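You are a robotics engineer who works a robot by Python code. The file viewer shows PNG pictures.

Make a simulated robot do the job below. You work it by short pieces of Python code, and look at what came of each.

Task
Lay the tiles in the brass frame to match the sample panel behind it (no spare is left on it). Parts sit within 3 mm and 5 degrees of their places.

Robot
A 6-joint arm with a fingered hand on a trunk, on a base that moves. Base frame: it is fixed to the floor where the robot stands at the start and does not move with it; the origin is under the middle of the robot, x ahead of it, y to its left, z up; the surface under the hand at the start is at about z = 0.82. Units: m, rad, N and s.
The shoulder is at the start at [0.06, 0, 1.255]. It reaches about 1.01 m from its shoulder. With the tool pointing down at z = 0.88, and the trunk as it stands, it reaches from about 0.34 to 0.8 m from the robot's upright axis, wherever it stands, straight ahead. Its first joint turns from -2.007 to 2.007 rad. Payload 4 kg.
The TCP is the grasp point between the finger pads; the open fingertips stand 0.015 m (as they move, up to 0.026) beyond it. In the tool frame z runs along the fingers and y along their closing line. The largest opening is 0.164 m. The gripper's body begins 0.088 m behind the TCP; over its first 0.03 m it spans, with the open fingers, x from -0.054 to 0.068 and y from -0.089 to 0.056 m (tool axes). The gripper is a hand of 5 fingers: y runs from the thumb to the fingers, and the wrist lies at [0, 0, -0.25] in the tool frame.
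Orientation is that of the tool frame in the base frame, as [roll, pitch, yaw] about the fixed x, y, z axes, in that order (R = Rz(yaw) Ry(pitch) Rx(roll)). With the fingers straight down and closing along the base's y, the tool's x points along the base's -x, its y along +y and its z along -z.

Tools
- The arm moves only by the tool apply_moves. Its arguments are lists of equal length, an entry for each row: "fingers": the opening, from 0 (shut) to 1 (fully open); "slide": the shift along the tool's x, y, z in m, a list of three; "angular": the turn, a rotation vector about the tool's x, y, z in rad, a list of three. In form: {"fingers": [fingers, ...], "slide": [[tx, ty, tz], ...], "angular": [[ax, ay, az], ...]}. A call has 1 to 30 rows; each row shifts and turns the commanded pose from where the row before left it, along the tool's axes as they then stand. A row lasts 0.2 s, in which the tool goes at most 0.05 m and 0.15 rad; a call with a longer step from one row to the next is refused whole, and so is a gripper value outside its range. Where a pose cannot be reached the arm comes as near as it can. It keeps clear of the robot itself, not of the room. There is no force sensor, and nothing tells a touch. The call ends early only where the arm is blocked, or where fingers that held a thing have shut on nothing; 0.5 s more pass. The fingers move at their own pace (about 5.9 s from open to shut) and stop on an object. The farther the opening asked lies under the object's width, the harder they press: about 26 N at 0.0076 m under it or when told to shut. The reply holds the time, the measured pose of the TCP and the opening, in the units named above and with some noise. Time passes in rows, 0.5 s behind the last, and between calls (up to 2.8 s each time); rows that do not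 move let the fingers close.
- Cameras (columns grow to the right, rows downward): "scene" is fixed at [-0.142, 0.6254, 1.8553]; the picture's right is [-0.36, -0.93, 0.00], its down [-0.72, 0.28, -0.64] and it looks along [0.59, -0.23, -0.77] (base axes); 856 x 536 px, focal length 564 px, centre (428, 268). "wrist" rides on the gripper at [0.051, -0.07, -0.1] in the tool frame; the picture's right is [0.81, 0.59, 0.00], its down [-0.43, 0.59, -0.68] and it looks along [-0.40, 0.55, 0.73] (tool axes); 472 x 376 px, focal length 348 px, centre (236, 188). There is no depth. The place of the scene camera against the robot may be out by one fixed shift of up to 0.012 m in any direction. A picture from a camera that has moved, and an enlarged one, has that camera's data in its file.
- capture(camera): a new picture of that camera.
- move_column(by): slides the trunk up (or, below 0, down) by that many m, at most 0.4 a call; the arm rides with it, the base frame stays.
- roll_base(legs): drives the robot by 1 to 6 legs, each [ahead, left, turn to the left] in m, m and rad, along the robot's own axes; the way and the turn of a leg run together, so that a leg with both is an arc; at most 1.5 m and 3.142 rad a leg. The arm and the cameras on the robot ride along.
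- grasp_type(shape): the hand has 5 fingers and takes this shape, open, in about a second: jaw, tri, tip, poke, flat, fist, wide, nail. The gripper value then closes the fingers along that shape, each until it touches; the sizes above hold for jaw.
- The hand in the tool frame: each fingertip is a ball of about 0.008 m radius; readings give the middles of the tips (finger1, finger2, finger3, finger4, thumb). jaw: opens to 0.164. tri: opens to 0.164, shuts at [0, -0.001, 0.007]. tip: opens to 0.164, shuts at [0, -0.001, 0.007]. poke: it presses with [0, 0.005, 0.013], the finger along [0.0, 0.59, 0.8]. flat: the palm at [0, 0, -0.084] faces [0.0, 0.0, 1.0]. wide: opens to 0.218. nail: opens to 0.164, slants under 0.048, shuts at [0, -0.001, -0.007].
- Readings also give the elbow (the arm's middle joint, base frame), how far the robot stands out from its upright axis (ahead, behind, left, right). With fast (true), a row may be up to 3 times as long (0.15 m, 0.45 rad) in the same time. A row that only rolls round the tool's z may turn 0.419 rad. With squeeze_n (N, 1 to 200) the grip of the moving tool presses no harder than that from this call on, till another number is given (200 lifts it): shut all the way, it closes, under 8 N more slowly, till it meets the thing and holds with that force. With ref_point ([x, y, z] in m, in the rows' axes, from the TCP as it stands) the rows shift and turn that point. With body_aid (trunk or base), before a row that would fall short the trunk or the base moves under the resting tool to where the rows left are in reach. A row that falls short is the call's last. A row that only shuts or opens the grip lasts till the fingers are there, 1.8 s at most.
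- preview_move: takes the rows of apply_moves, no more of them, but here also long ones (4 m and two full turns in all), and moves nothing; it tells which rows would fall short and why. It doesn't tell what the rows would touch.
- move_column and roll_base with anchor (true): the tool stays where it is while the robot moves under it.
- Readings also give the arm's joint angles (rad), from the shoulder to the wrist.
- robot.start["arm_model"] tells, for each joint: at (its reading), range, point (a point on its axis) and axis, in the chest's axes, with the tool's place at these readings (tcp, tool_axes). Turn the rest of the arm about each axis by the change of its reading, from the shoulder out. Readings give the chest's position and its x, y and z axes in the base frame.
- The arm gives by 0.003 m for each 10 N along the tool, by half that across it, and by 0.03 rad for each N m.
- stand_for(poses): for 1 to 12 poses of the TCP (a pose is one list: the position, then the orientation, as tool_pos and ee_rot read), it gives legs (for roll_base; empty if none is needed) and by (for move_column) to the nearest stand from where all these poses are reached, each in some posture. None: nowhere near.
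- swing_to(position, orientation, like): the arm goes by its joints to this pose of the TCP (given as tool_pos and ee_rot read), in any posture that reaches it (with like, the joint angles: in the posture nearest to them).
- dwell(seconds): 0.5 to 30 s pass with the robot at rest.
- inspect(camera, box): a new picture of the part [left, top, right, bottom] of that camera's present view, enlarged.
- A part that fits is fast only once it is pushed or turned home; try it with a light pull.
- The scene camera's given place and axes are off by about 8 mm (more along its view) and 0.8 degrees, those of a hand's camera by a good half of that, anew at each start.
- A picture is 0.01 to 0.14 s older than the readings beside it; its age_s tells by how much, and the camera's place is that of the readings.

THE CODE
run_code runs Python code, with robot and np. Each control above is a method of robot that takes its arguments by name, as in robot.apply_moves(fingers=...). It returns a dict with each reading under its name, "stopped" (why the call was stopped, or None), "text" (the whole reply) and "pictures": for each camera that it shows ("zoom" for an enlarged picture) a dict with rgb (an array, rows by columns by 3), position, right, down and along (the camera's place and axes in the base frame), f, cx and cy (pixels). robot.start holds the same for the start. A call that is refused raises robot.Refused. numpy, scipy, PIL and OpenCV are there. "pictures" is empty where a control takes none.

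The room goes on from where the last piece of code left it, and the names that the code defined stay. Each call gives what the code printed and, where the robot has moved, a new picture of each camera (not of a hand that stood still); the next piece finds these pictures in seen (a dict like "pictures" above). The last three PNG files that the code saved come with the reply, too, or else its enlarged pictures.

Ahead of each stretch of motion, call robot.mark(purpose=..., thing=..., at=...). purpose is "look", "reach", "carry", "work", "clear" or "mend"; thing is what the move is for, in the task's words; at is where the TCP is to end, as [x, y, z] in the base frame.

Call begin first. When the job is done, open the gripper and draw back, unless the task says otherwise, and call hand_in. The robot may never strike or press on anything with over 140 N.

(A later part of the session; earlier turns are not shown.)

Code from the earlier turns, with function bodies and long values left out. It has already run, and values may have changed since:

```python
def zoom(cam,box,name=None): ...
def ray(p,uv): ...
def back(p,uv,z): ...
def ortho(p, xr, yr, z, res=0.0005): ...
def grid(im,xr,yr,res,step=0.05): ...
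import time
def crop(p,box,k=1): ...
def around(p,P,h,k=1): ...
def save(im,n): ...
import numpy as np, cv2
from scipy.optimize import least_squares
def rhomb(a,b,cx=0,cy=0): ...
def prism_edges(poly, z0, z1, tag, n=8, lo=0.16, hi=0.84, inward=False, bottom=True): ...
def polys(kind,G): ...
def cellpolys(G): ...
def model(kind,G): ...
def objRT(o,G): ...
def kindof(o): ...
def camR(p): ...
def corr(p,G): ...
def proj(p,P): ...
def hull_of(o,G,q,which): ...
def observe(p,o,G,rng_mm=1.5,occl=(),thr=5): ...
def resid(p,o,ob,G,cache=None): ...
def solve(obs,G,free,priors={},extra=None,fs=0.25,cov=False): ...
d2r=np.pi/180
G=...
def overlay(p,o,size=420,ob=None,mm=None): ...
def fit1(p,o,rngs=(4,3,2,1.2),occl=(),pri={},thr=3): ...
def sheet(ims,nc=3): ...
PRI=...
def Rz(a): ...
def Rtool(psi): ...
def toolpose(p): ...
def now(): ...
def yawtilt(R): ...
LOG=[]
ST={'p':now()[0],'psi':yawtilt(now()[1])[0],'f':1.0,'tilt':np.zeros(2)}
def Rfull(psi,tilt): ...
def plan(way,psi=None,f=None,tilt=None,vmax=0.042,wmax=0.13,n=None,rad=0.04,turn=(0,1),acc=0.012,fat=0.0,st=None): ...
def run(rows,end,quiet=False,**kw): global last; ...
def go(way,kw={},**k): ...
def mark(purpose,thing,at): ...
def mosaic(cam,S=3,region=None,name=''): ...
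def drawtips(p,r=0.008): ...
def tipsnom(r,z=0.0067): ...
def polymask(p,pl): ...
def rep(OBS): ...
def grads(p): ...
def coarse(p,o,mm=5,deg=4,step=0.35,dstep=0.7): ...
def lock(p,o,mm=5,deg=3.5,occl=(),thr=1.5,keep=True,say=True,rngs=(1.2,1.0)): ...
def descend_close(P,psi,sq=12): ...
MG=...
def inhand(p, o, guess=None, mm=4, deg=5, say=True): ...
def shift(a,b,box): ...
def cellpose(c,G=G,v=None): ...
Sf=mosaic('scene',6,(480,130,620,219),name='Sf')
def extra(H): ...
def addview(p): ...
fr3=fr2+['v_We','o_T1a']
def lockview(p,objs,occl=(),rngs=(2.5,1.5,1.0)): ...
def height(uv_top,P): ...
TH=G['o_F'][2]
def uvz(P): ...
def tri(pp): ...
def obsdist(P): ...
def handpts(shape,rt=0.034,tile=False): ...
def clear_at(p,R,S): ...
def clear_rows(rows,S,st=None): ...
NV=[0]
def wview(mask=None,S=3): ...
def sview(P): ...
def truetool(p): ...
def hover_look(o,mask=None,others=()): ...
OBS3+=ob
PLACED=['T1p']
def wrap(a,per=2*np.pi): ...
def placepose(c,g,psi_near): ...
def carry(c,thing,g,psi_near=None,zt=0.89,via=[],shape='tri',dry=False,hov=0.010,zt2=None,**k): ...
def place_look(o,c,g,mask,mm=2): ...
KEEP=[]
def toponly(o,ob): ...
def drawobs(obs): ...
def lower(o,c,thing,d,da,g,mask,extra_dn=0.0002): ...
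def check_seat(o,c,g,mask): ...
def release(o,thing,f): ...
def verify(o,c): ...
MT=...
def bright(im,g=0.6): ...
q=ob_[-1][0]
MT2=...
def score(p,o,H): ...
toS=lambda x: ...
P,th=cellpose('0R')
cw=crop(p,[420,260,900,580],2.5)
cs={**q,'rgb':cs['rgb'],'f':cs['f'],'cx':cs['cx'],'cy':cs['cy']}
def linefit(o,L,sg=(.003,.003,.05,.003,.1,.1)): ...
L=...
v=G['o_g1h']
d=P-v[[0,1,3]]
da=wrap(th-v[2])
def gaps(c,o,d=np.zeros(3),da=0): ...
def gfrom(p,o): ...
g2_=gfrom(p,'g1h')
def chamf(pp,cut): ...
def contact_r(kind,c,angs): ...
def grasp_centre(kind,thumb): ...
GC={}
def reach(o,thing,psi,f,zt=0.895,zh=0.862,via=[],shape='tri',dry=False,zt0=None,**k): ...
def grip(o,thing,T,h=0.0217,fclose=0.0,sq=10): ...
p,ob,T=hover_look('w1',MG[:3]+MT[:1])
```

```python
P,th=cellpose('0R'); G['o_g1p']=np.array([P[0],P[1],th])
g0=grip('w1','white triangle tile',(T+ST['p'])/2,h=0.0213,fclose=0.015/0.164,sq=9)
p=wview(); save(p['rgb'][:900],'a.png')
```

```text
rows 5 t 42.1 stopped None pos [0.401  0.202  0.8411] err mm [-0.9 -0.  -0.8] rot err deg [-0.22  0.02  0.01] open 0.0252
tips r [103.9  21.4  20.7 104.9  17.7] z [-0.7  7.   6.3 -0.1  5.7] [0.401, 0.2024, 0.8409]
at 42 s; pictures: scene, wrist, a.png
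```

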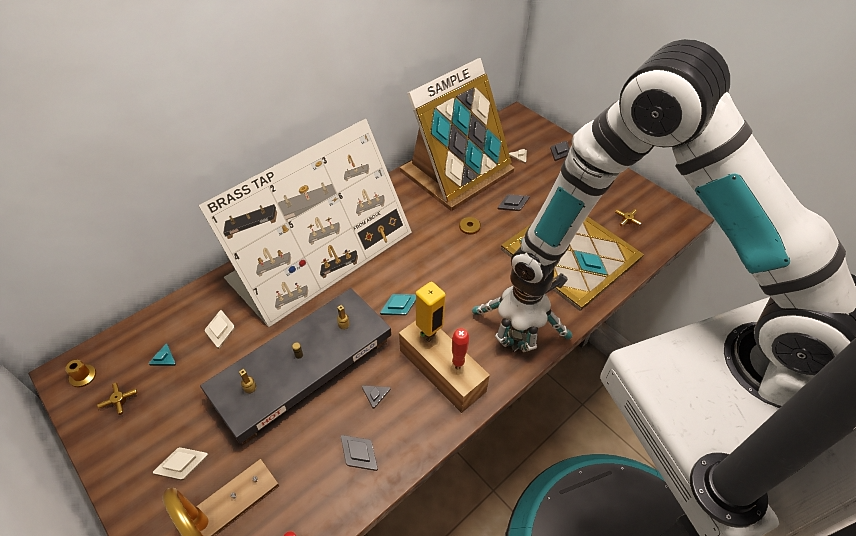

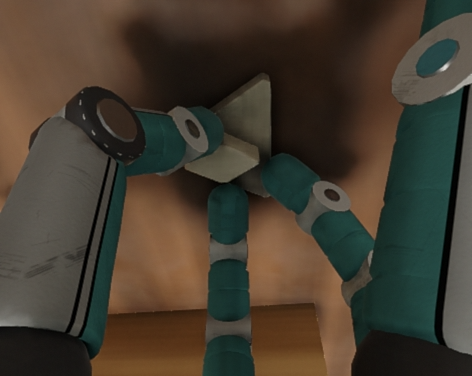

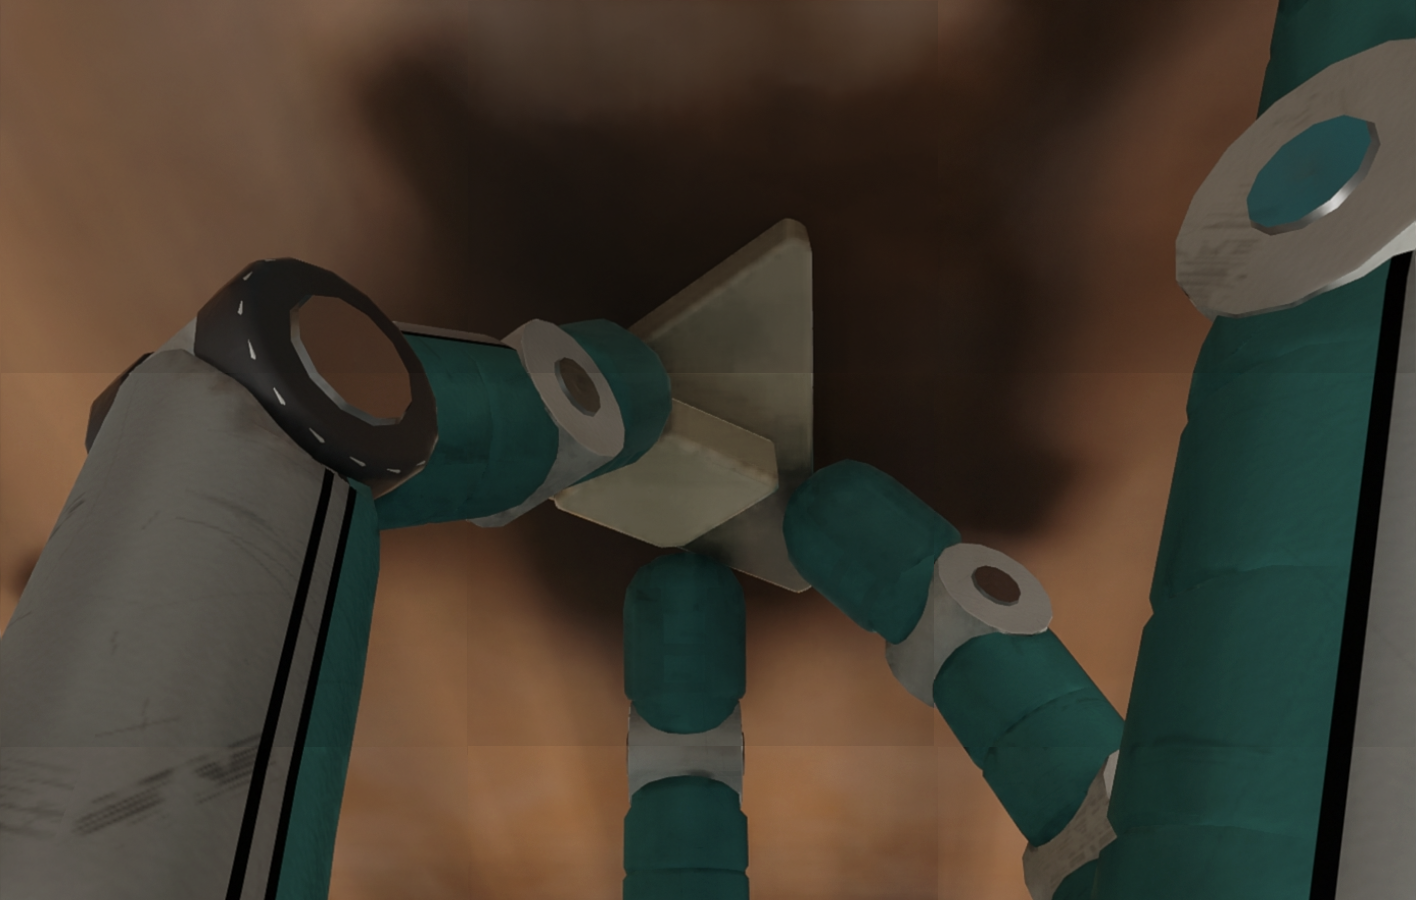

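```python
def automask(p):
    q=corr({**p,'name':''},G); T,R=p['tool']; m=np.zeros(p['rgb'].shape[:2],np.uint8); an=np.linspace(0,6.283,20); ft=np.array(p['read']['fingertips'])
    for i in (1,2,4):
        r=np.hypot(*ft[i,:2]); e=ft[i,:2]/r; z=ft[i,2]
        nodes=np.array([(r,z,0.0098),(r+0.007,z-0.007,0.0108),(r+0.0165,z-0.019,0.0115),(0.040+0.62*r,-0.044,0.0135)])
        for a,b in zip(nodes[:-1],nodes[1:]):
            for t in np.linspace(0,1,6):
                rr,zz,rad=a+(b-a)*t; P=T+R@[*(e*rr),zz]; d=P-q['position']; d/=np.linalg.norm(d)
                e1=np.cross(d,[0,0,1]); e1/=np.linalg.norm(e1); e2=np.cross(d,e1)
                cv2.fillPoly(m,[proj(q,P+rad*(np.outer(np.cos(an),e1)+np.outer(np.sin(an),e2))).astype(np.int32)],1)
    sh=(0.0299-np.hypot(*ft[4,:2]))/0.0157; s2=(0.1174-np.hypot(*ft[0,:2]))/0.0174
    A=np.array([(0,280),(60,230),(130,165),(190,165),(300,235),(360,350),(315,485),(300,1000),(270,1128),(0,1128)],float); B=np.array([(0,620),(110,400),(290,270),(350,272),(425,335),(468,440),(410,560),(350,1000),(290,1128),(0,1128)],float)
    C=np.array([(1416,0),(1395,0),(1340,80),(1282,200),(1295,280),(1270,370),(1205,580),(1130,800),(1085,870),(1040,1128),(1416,1128)],float); D=np.array([(1416,0),(1215,0),(1195,130),(1125,260),(1135,325),(1145,400),(1115,600),(1090,800),(1060,870),(1040,1128),(1416,1128)],float)
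    p['mask']=(m>0)|polymask(p,[A+(B-A)*sh,C+(D-C)*s2]); return p
def wview(mask=None,S=3):
    NV[0]+=1; p=mosaic('wrist',S,name='W%d_'%NV[0]); addview(p); return automask(p)
def scenemask(q):
    c=corr(q,G); T,R=q['tool']; m=np.zeros(q['rgb'].shape[:2],np.uint8); ft=np.array(q['read']['fingertips'])
    def ball(x,rad):
        P=T+R@x; cv2.circle(m,tuple(proj(c,P).astype(int).tolist()),int(rad*c['f']/((P-c['position'])@c['along'])),1,-1)
    for i in range(5):
        r=np.hypot(*ft[i,:2]); e=ft[i,:2]/r; z=ft[i,2]
        nodes=np.array([(r,z,0.0095),(r+0.0165,z-0.019,0.0115),(0.040+0.62*r,-0.044,0.012),(0.046,-0.092,0.011)] if r<0.06 else [(r,z,0.0095),(0.046,-0.092,0.011)])
        for a,b in zip(nodes[:-1],nodes[1:]):
            for t in np.linspace(0,1,10): rr,zz,rad=a+(b-a)*t; ball([*(e*rr),zz],rad)
    q['mask']=m>0; return q
sview0=sview
def sview(P): return scenemask(sview0(P))
automask(p); g1_,ob=inhand(p,'w1',g0,3,4.2)
im=p['rgb'].copy(); im[p['mask']]//=2; save(cv2.resize(bright(im),None,fx=0.6,fy=0.6),'c.png')
r=carry('4R','white triangle tile',g1_,acc=0.008,zt=0.885); print(r['fingertips'])
d,da,g2_=place_look('w1','4R',g1_,None); print(last['tool_pos'],ST['p'])
save(bright(drawobs(KEEP[-1][0])[:850],0.8),'b.png')
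```

```text
in hand w1 30 0.095 T mm [-1.96 -2.9  20.95] rot [ -0.07  -0.04 -30.68] world [ 0.4044  0.2016  0.3576  0.8201 -0.0047  0.0011]
clearance (np.float64(0.0623), 'block', 0) 17 psi 51.515442249739976 every row is in reach
rows 17 t 46.1 stopped None pos [ 0.5065 -0.0949  0.8625] err mm [0.1 1.7 0. ] rot err deg [0.05 0.08 0.46] open 0.025
[[0.0979, -0.0324, 0.0017], [0.0129, 0.0171, 0.007], [-0.0131, 0.016, 0.0063], [-0.0979, -0.0327, 0.0029], [0.0002, -0.0177, 0.0057]]
in hand w1 32 0.104 T mm [-1.74 -2.59 20.9 ] rot [ -0.36  -0.34 -30.28] world [ 0.5096 -0.0951  0.3787  0.8416 -0.0049 -0.005 ]
W21_/F:56:0.10
W21_/F:55:0.08 W21_/T1p:20:0.39
wrist only d [ -0.77  -1.55 -10.51] -0.77
S22_ w1h 28 0.147 shift [-0.48 -0.24 -2.4   0.25 -1.41 -0.99]
W21_/w1h:35:0.13 S22_/w1h:28:0.47
both d [ -0.95  -1.59 -10.47] -0.15 tilt [-0.08 -1.76] tool-cmd [1.2 1.5 0.5]
[0.5074, -0.0935, 0.8632] [ 0.5064 -0.0966  0.8625]
at 46 s; pictures: scene, wrist, c.png, a.png, b.png
```

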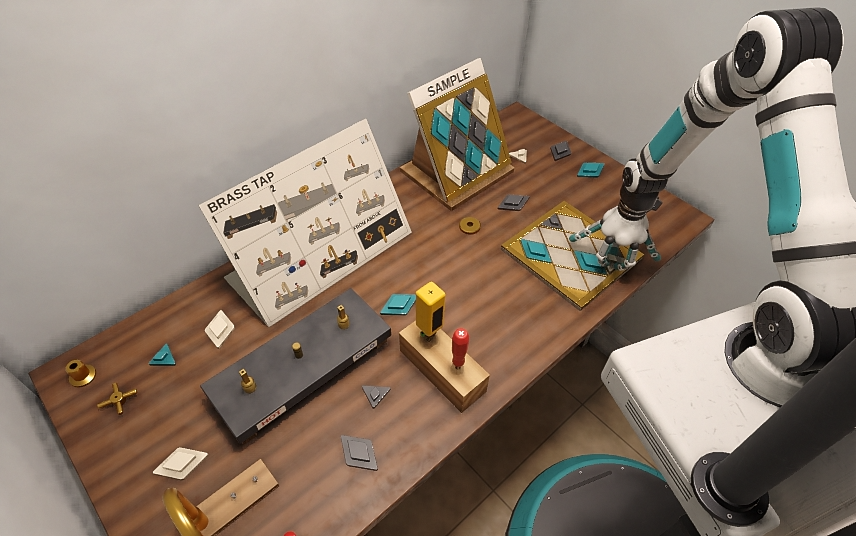

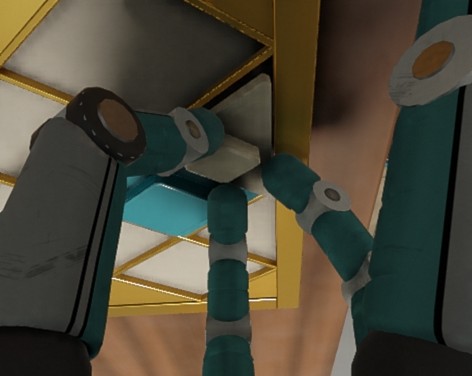

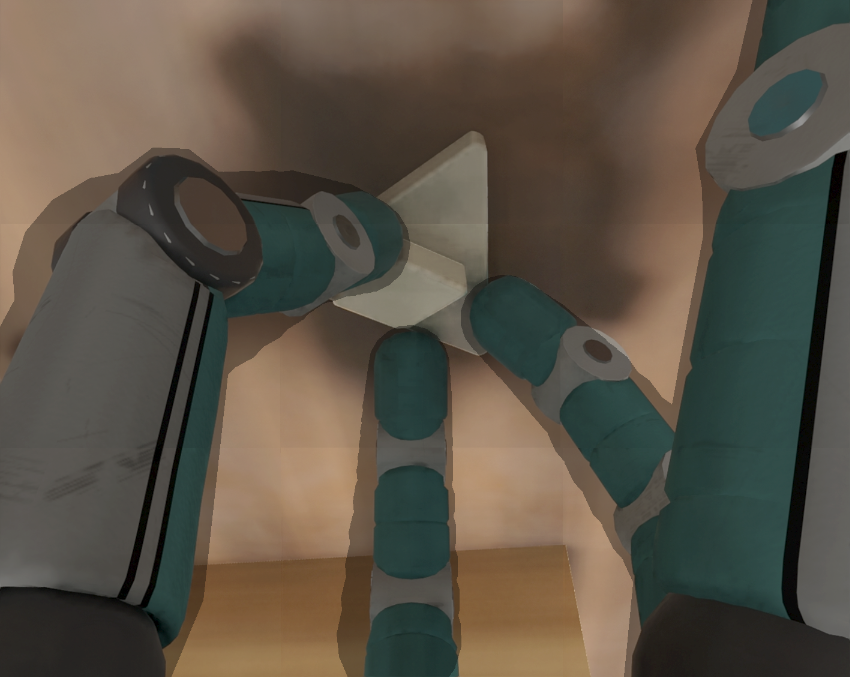

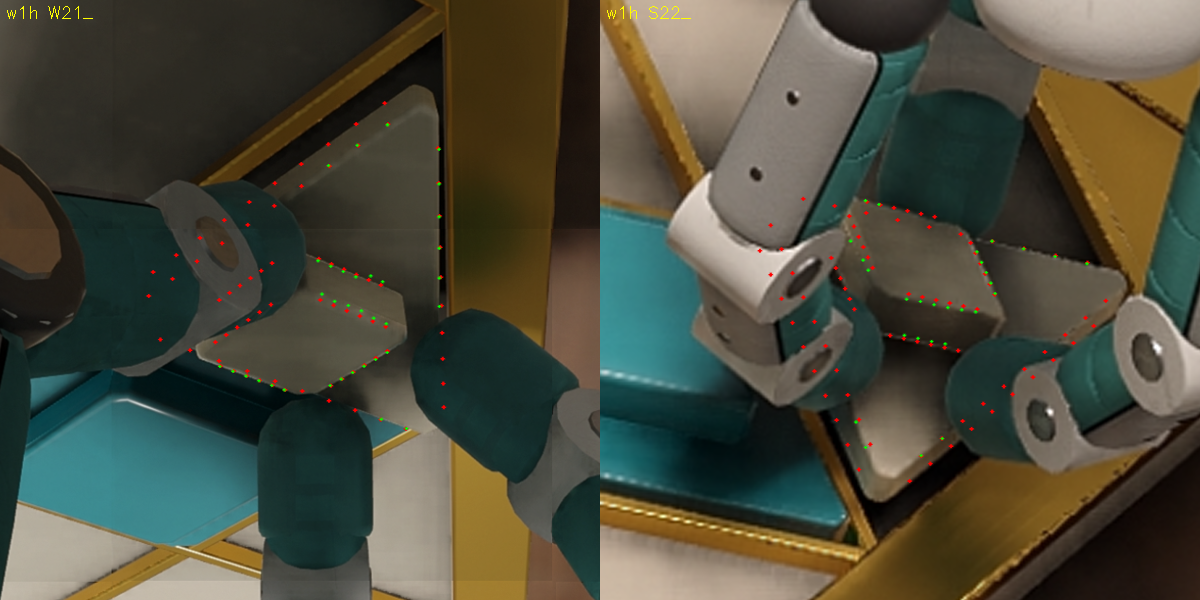

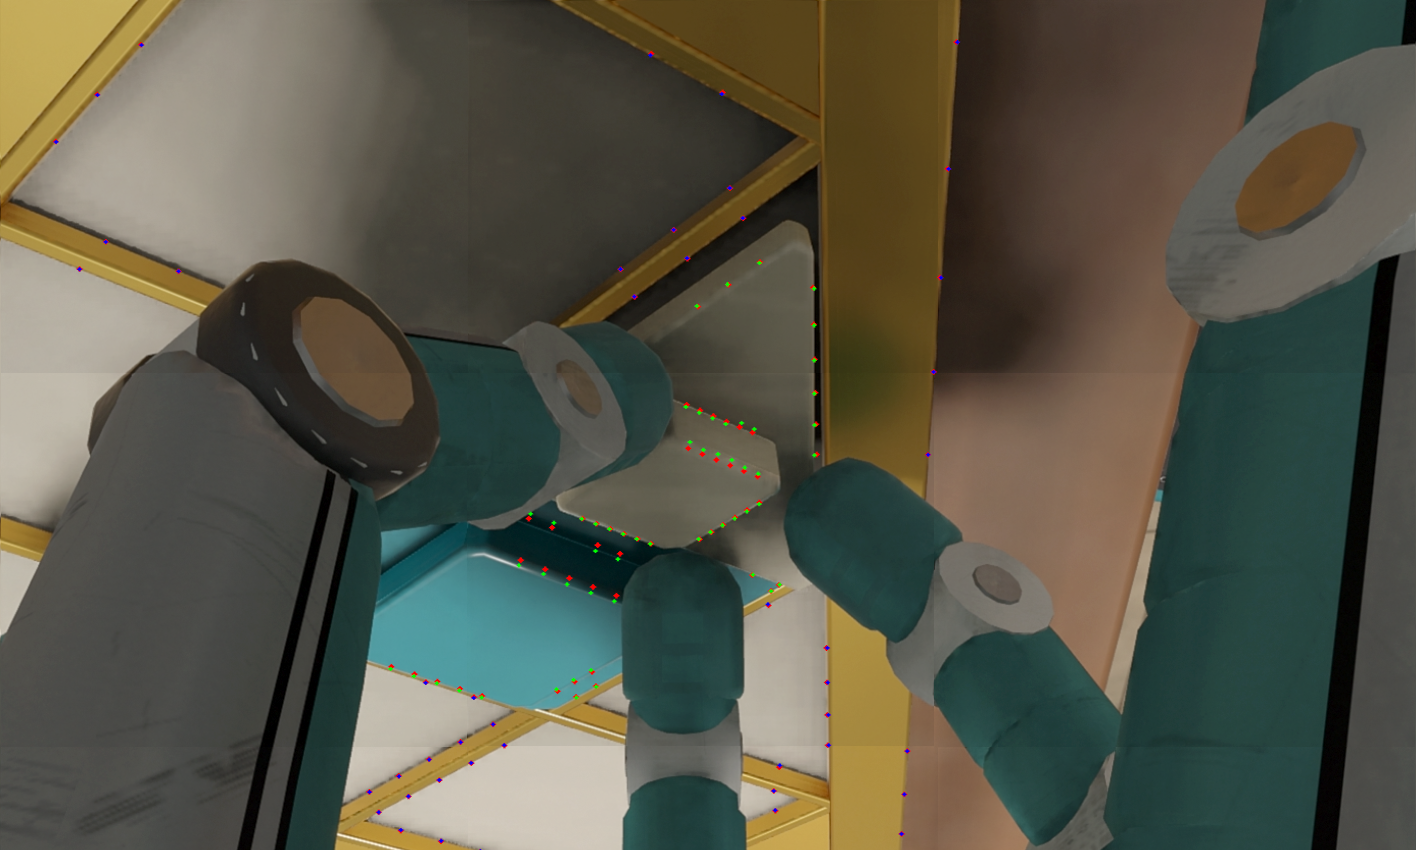

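```python
im=verify('g1','0R'); save(im,'b.png')
e=lower('w1','4R','white triangle tile',np.array([-0.00085,-0.00157,d[2]]),-0.4*d2r,g2_,None,extra_dn=-0.0008); print(last['fingertips'])
```

```text
laid g1 0R [0.89 0.73] -0.05 0.22
rows 3 t 47.0 stopped None pos [ 0.5047 -0.0973  0.8541] err mm [-0.8  0.8  1.3] rot err deg [0.11 0.19 0.37] open 0.025
[0.5053, -0.0978, 0.8528]
W24_/F:54:0.08 W24_/T1p:25:0.39
by hand pose: tile - cell [-0.39 -1.32  2.02] 0.32
seen: tile - cell [-0.35 -1.08  2.01] 0.37 tilt [ 0.02 -0.57]
[[0.0979, -0.0324, 0.0017], [0.0146, 0.0164, 0.0075], [-0.0131, 0.016, 0.0063], [-0.0979, -0.0327, 0.0029], [0.0002, -0.0177, 0.0057]]
at 47 s; pictures: scene, wrist, b.png, a.png
```

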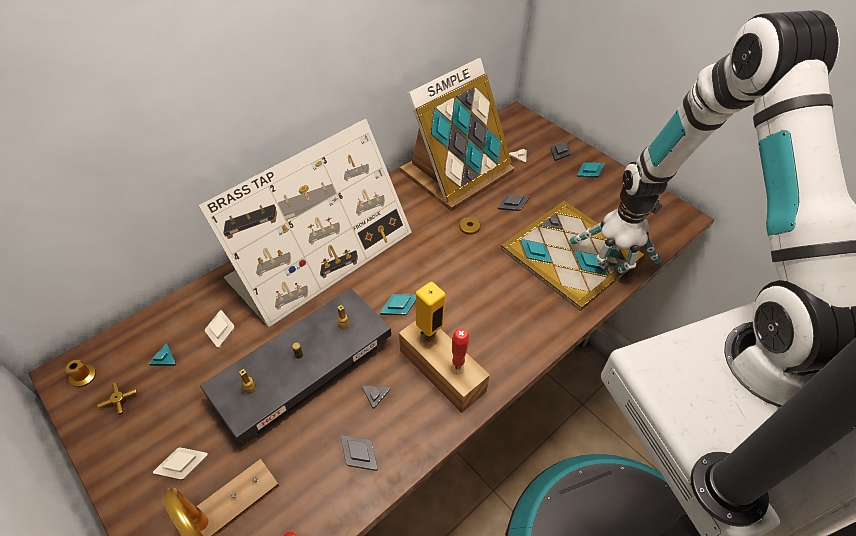

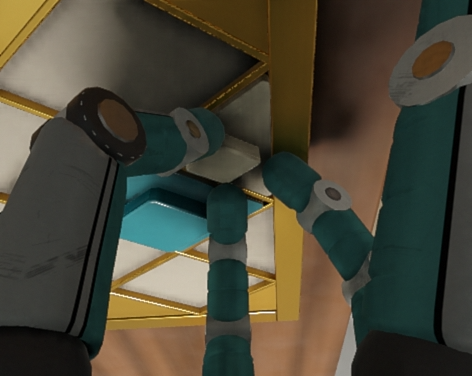

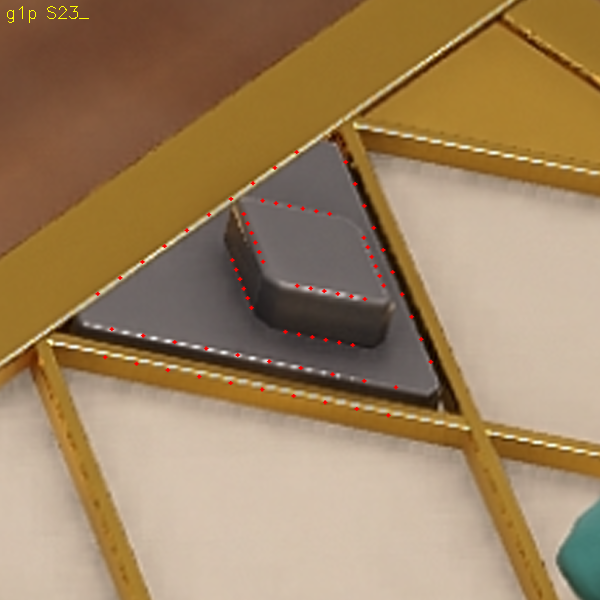

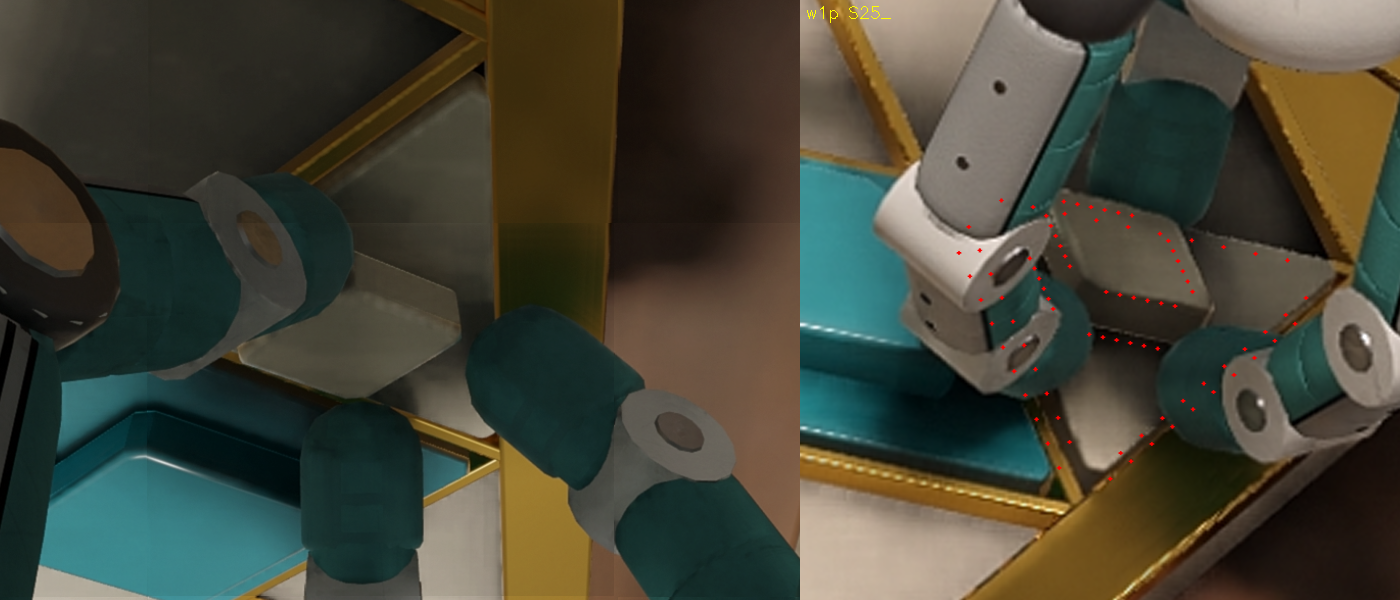

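```python
def W(u,v,z): return list(Rz(TH)@[u,v,z])
plan0=plan
def plan(way,settle=False,**k):
    if not settle: return plan0(way,**k)
    way=[np.array(w,float) for w in way]; way[-1]=way[-1]+[0,0,0.004]
    rows,end=plan0(way,**k); R=Rfull(end['psi'],end['tilt'])
    for dz in (0.0028,0.0012):
        rows['fingers'].append(rows['fingers'][-1]); rows['slide'].append((R.T@[0,0,-dz]).tolist()); rows['angular'].append([0,0,0])
    end['p']=end['p']-[0,0,0.004]; return rows,end
def resync(): ST['p']=ST['p']+np.clip((np.array(last['tool_pos'])+LOG[-1][1])/2-ST['p'],-0.01,0.01)*[1,1,0.5]
release('w1','white triangle tile',0.031/0.164); resync()
x,y,th=G['o_G2']
kw=dict(zt0=0.93,zt=0.97,via=[W(.45,0.08,1.11),W(.47,0.40,1.11)],rad=0.09,settle=True,turn=(0.05,0.9))
reach('G2','grey diamond tile',th,0.052/0.164,dry=True,**kw)
p=wview(); save(bright(p['rgb'][100:800,300:1100],0.8),'a.png')
```

```text
rows 1 t 48.6 stopped None pos [ 0.5045 -0.0984  0.8522] err mm [-1.  -0.3 -0.6] rot err deg [0.15 0.27 0.26] open 0.0331
tips r [118.5  23.5  22.1 118.8  24.7]
clearance (np.float64(0.0188), 'slab', 26) 30 at grasp (np.float64(0.0188), 'slab') every row is in reach
at 49 s; pictures: scene, wrist, a.png
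```

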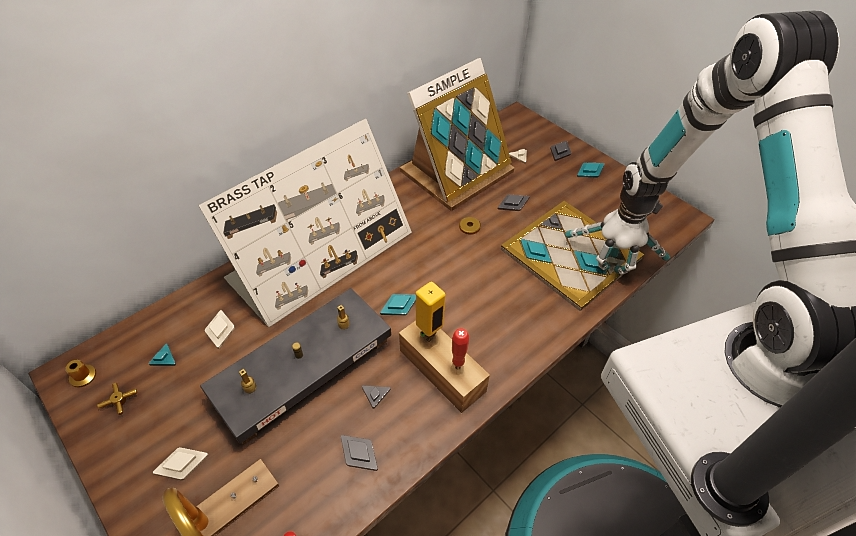

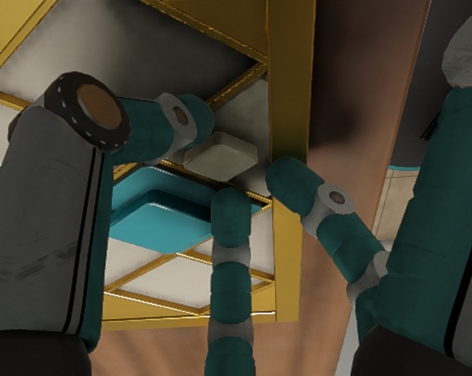

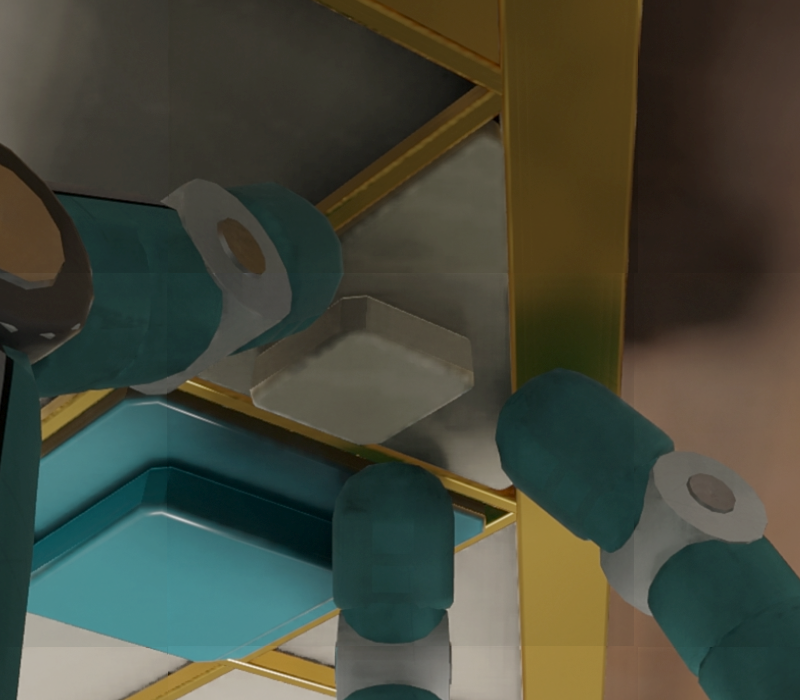

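```python
mark('clear','white triangle tile',ST['p']+[0,0,0.04])
r=go([ST['p']],f=0.0278/0.164); ft=np.array(r['fingertips']); print('tips r',(np.hypot(ft[:,0],ft[:,1])*1e3).round(1))
p2=wview(); save(bright(np.hstack([p['rgb'][100:800,300:1000],p2['rgb'][100:800,300:1000]]),0.8),'a.png')
```

```text
rows 1 t 49.7 stopped None pos [ 0.5037 -0.097   0.852 ] err mm [-1.8  1.3 -0.8] rot err deg [0.2  0.26 0.2 ] open 0.0309
tips r [105.   21.6  20.7 105.5  19.9]
at 50 s; pictures: scene, wrist, a.png
```

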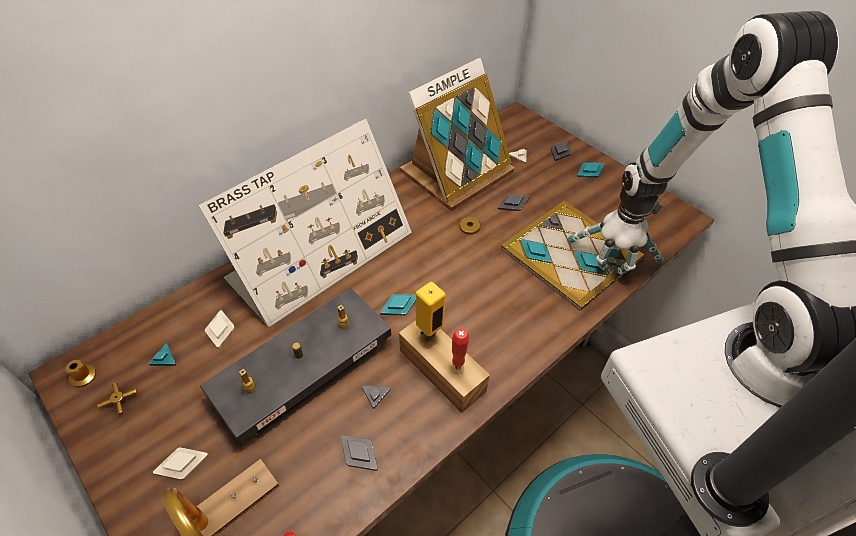

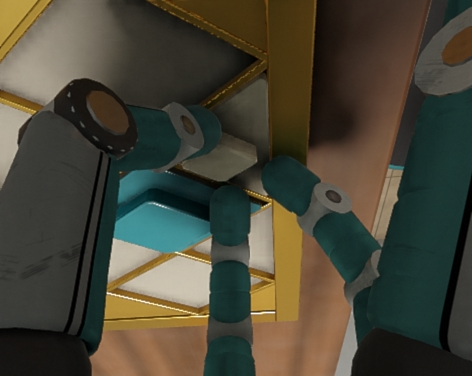

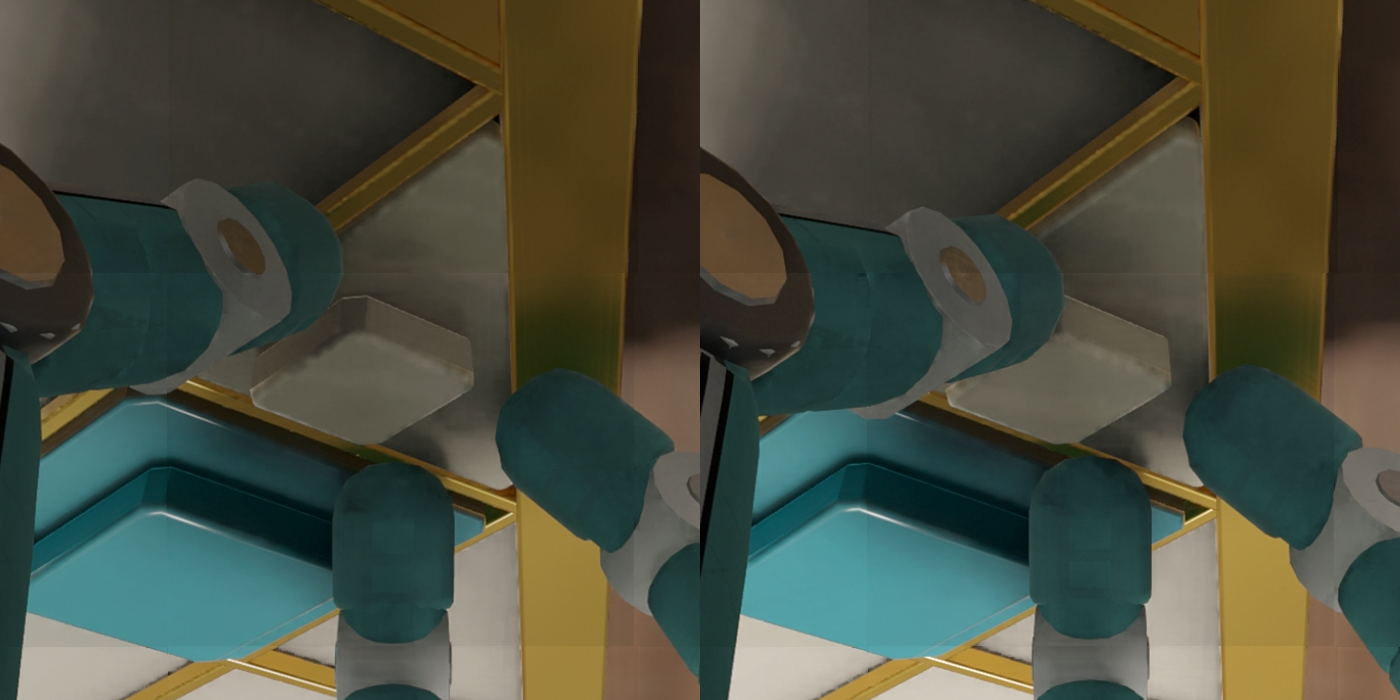

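```python
def letgo_rows(f,ups=(0.0002,0.0008,0.002,0.004,0.008)):
    R=Rfull(ST['psi'],ST['tilt'])
    return dict(fingers=[f]*len(ups),slide=[(R.T@[0,0,u]).tolist() for u in ups],angular=[[0,0,0]]*len(ups)),dict(p=ST['p']+[0,0,sum(ups)],f=f)
r=run(*letgo_rows(0.032/0.164)); ft=np.array(r['fingertips']); print('tips r',(np.hypot(ft[:,0],ft[:,1])*1e3).round(1))
p2=wview(); q=sview(ST['p']-[0,0,0.03]); save(np.hstack([bright(p2['rgb'][150:678,300:1000],0.8),q['rgb'][:,100:700]]),'a.png')
```

```text
rows 5 t 51.1 stopped None pos [ 0.5056 -0.0978  0.8674] err mm [ 0.   0.5 -0.4] rot err deg [0.03 0.21 0.23] open 0.0322
tips r [115.1  23.6  24.4 118.9  24.4]
at 51 s; pictures: scene, wrist, a.png
```

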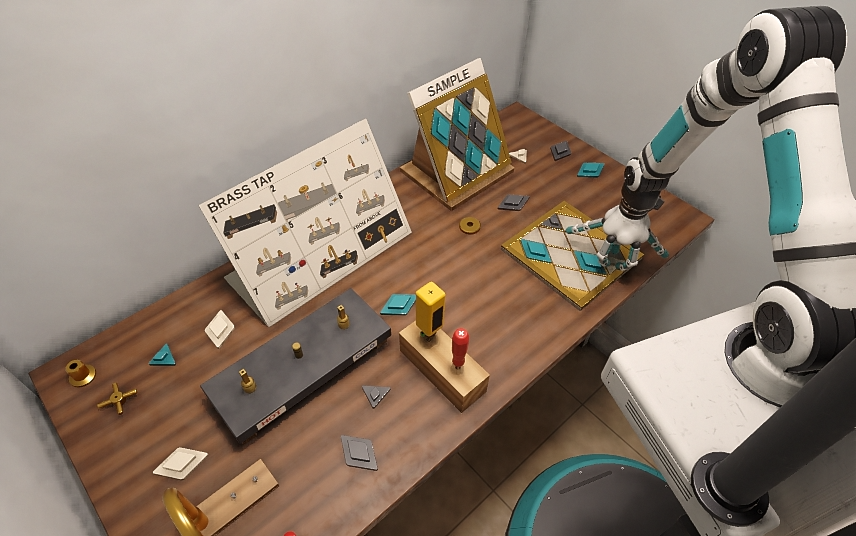

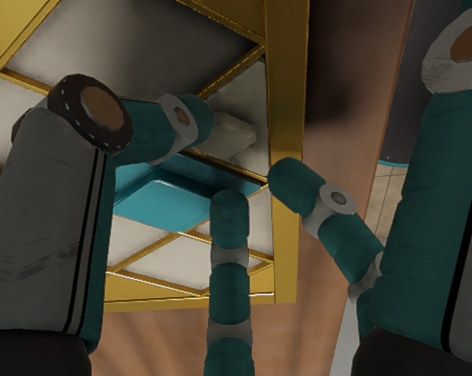

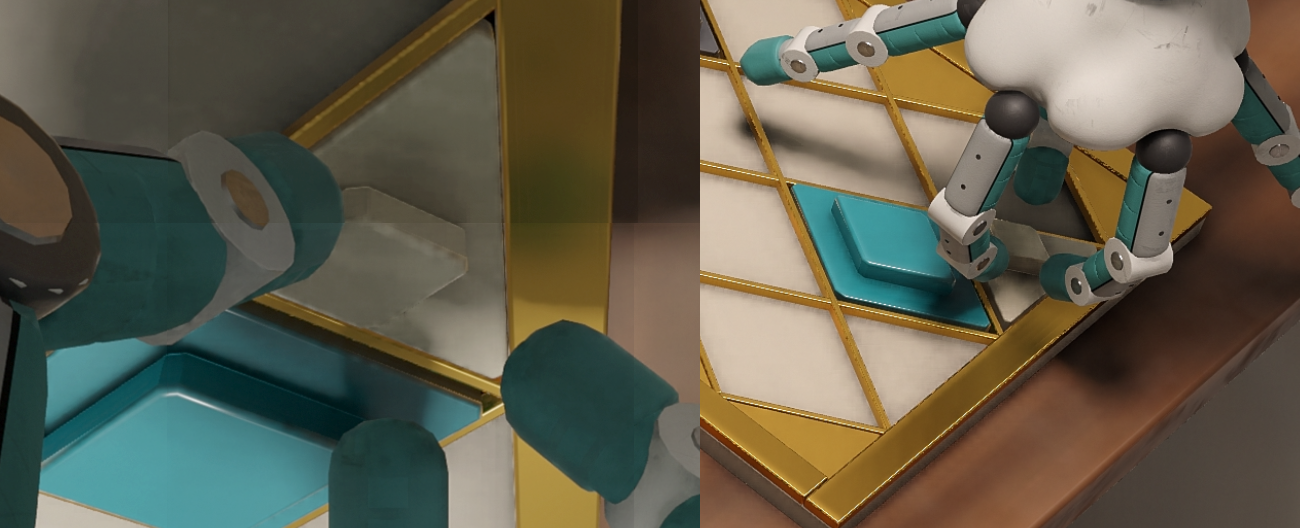

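```python
x,y,th=G['o_G2']
r=reach('G2','grey diamond tile',th,0.052/0.164,**kw)
p,ob,T=hover_look('G2'); KEEP.append((ob,['v_'+p['name']]))
q=sview([*G['o_F'][:2],0.83]); lock(q,'F',1.5,0.7,occl=PLACED)
save(sheet([overlay(p,'G2',600,ob[0][2]),verify('w1','4R'),verify('T1','3M')]),'a.png')
```

```text
clearance (np.float64(0.0188), 'slab', 26) 30 at grasp (np.float64(0.0188), 'slab') every row is in reach
rows 30 t 57.9 stopped None pos [0.2789 0.5885 0.8625] err mm [-2.3 -0.8  0.5] rot err deg [ 0.04 -0.07  0.11] open 0.0524
W30_ G2 59 0.057 shift [-2.1   0.41 -0.06]
W30_/G2:58:0.08
true tool [0.2808 0.5881 0.8625] minus cmd mm [-0.4 -1.3  0.5] read-cmd [-0.8  1.2 -0.8]
S31_ F 27 0.055 shift [ 0.1  -0.04 -0.03]
laid w1 4R [ 1.34 -0.9 ] -0.51 0.28
laid T1 3M [ 0.43 -1.89] 0.03 0.24
at 58 s; pictures: scene, wrist, a.png
```

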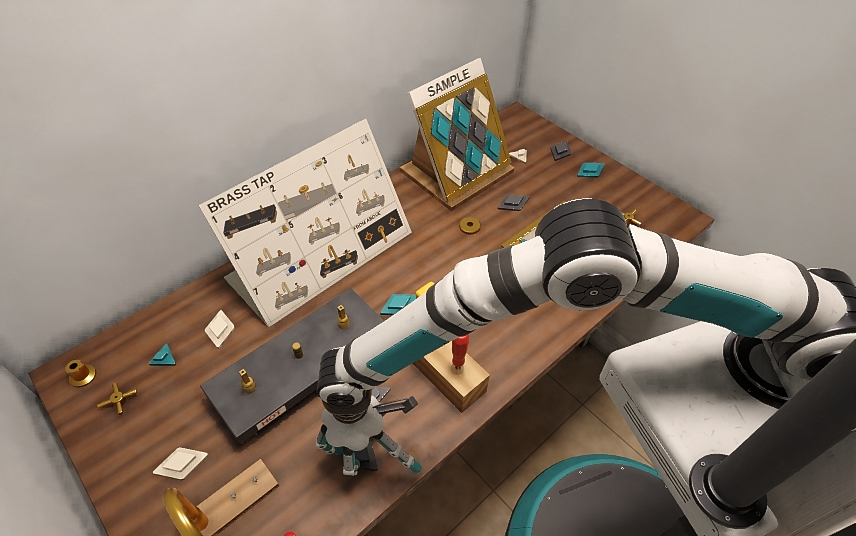

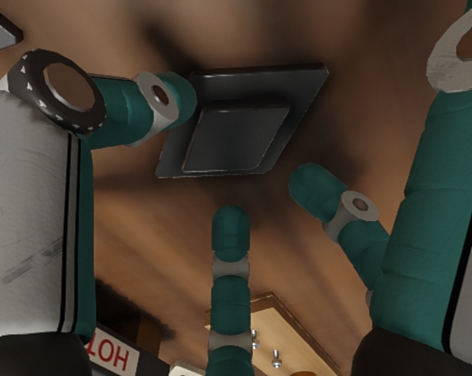

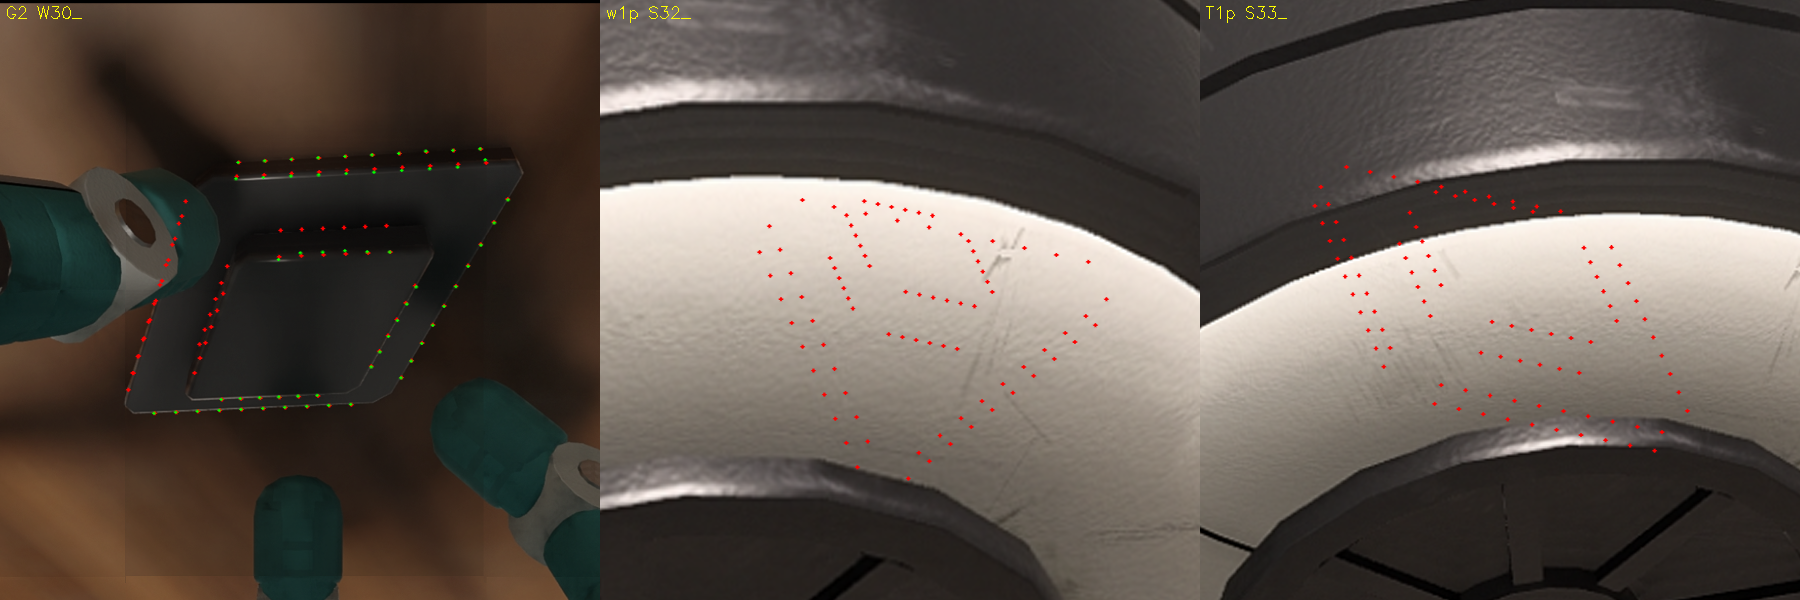

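```python
allobs=OBS3+[x for k in KEEP for x in k[0] if not x[1].endswith('p')]; allfree=list(dict.fromkeys([k for k in fr3 if k!='o_T1h']+['o_T1b']+[x for k in KEEP for x in k[1]]))
for o in ('G1','G3','T4','w2'): allobs.append((Sf,o,observe(Sf,o,G,1.0,thr=1.5))); allfree.append('o_'+o)
oldG={k:v.copy() for k,v in G.items()}
t=time.time(); sd=solve(allobs,G,allfree,PRI,extra,cov=True); print(time.time()-t)
for k in ('c_wrist','c_scene','z0','o_F','gD','gT','gF','o_G2'): print(k,G[k],((G[k]-oldG[k])*1e3).round(1),sd[k].round(2))
CELL={'T1':'3M','T2':'1L','g1':'0R','w1':'4R'}
for o,c in CELL.items(): P,th=cellpose(c); G['o_'+o+'p']=np.array([P[0],P[1],th])
lockview(p2,['F'],PLACED)
for k in ('T1p','w1p'):
    for r_ in (2,1.5,1.0): solve([(p2,k,toponly(k,observe(p2,k,G,r_,PLACED,thr=1.5)))],G,['o_'+k],fs=0.4)
    print(k,gaps(CELL[k[:2]],k))
T,R=truetool(p); print((T-ST['p'])*1e3)
g0=grip('G2','grey diamond tile',(T+ST['p'])/2,h=0.0222,fclose=0.030/0.164,sq=10)
p=wview(); g1_,ob=inhand(p,'G2',g0,2.5,2.1); save(bright(overlay(p,'G2h',600,ob)),'a.png')
```

```text
8.111641883850098
c_wrist [ 0.0016  0.0011 -0.0016  0.0066  0.0056 -0.0002] [-0.5 -0.1 -0.9  0.3  2.3 -2. ] [0.29 0.41 0.56 1.3  1.6  1.25]
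c_scene [ 0.0052 -0.0016 -0.0048  0.0035 -0.0014 -0.015 ] [ 2.7 -0.7 -2.6 -1.1 -2.1 -2.3] [1.56 1.2  1.55 0.91 1.23 0.96]
z0 [0.8205] [-0.1] [0.58]
o_F [ 0.5789 -0.0333  0.367 ] [-0.  -0.1  3.4] [0.37 0.44 1.32]
gD [0.0505 0.0323 0.0299 0.0193] [ 0.1  0.   0.3 -0. ] [0.11 0.07 0.18 0.11]
gT [0.0282 0.0203 0.0308 0.0152 0.01  ] [ 0.3 -0.1  0.1  0.2  0.3] [0.23 0.1  0.13 0.21 0.15]
gF [0.0549 0.0349 0.0027 0.011  0.0153 0.1239 0.1186 0.0161 0.1086] [ 0.1  0.  -0.1 -0.   0.1  0.2  0.2 -0.1  0.2] [0.08 0.05 0.13 0.48 0.48 0.23 0.35 0.54 0.17]
o_G2 [0.2785 0.5904 0.488 ] [-2.1 -0.2  2.6] [0.58 0.66 3.71]
W28_/F:52:0.07
T1p [0.4201 1.3141 1.2582 0.2013]
w1p [1.4968 0.6    0.3403]
[-2.3228 -1.1007  0.5449]
rows 5 t 60.3 stopped None pos [0.2773 0.5896 0.8416] err mm [-1.8  0.4 -1.1] rot err deg [-0.07  0.01  0.07] open 0.038
tips r [107.7  24.5  23.5 110.   23.9] z [-2.6  4.7  4.5 -5.1  5.2] [0.2791, 0.589, 0.843]
in hand G2 43 0.076 T mm [-0.08  0.06 21.66] rot [-0.59  0.23  0.49] world [ 0.2774  0.5897  0.495   0.8199 -0.0113  0.0046]
at 60 s; pictures: scene, wrist, a.png
```

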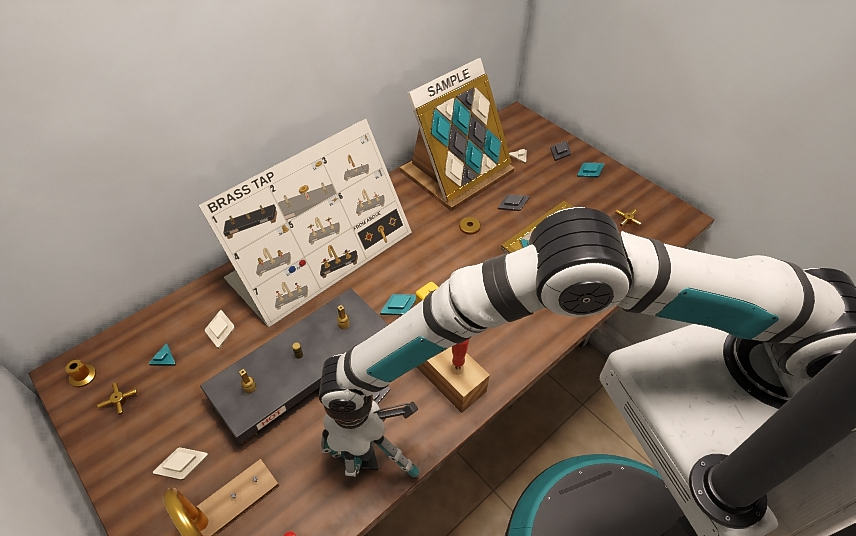

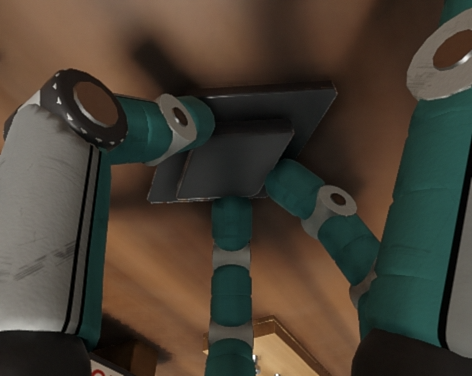

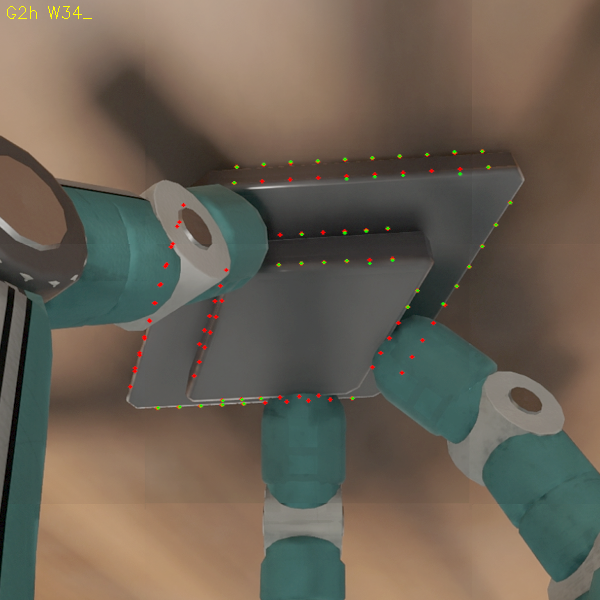

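```python
mark('carry','grey diamond tile',placepose('2L',g1_,ST['psi'])[0])
r=run(*letgo_rows(ST['f'],(0.0005,0.001,0.001,0.001,0.0015,0.0015,0.0015))); ft=np.array(r['fingertips']); print('tips r',(np.hypot(ft[:,0],ft[:,1])*1e3).round(1),ft[:,2]*1e3)
p2=wview(); g2_,ob=inhand(p2,'G2',g1_,2.5,2.1); save(bright(np.hstack([p['rgb'][200:750,380:1080],p2['rgb'][200:750,380:1080]])),'a.png')
```

```text
rows 7 t 62.2 stopped None pos [0.2786 0.5898 0.8496] err mm [-0.5  0.6 -1.1] rot err deg [-0.08 -0.09 -0.01] open 0.0357
tips r [93.1 23.7 23.8 95.8 24.1] [5.2 5.1 5.2 4.2 6.5]
in hand G2 50 0.07 T mm [-0.82  0.14 22.  ] rot [-0.36 -0.16 -1.38] world [ 0.2793  0.5903  0.4611  0.8276 -0.0083 -0.0036]
at 62 s; pictures: scene, wrist, a.png
```

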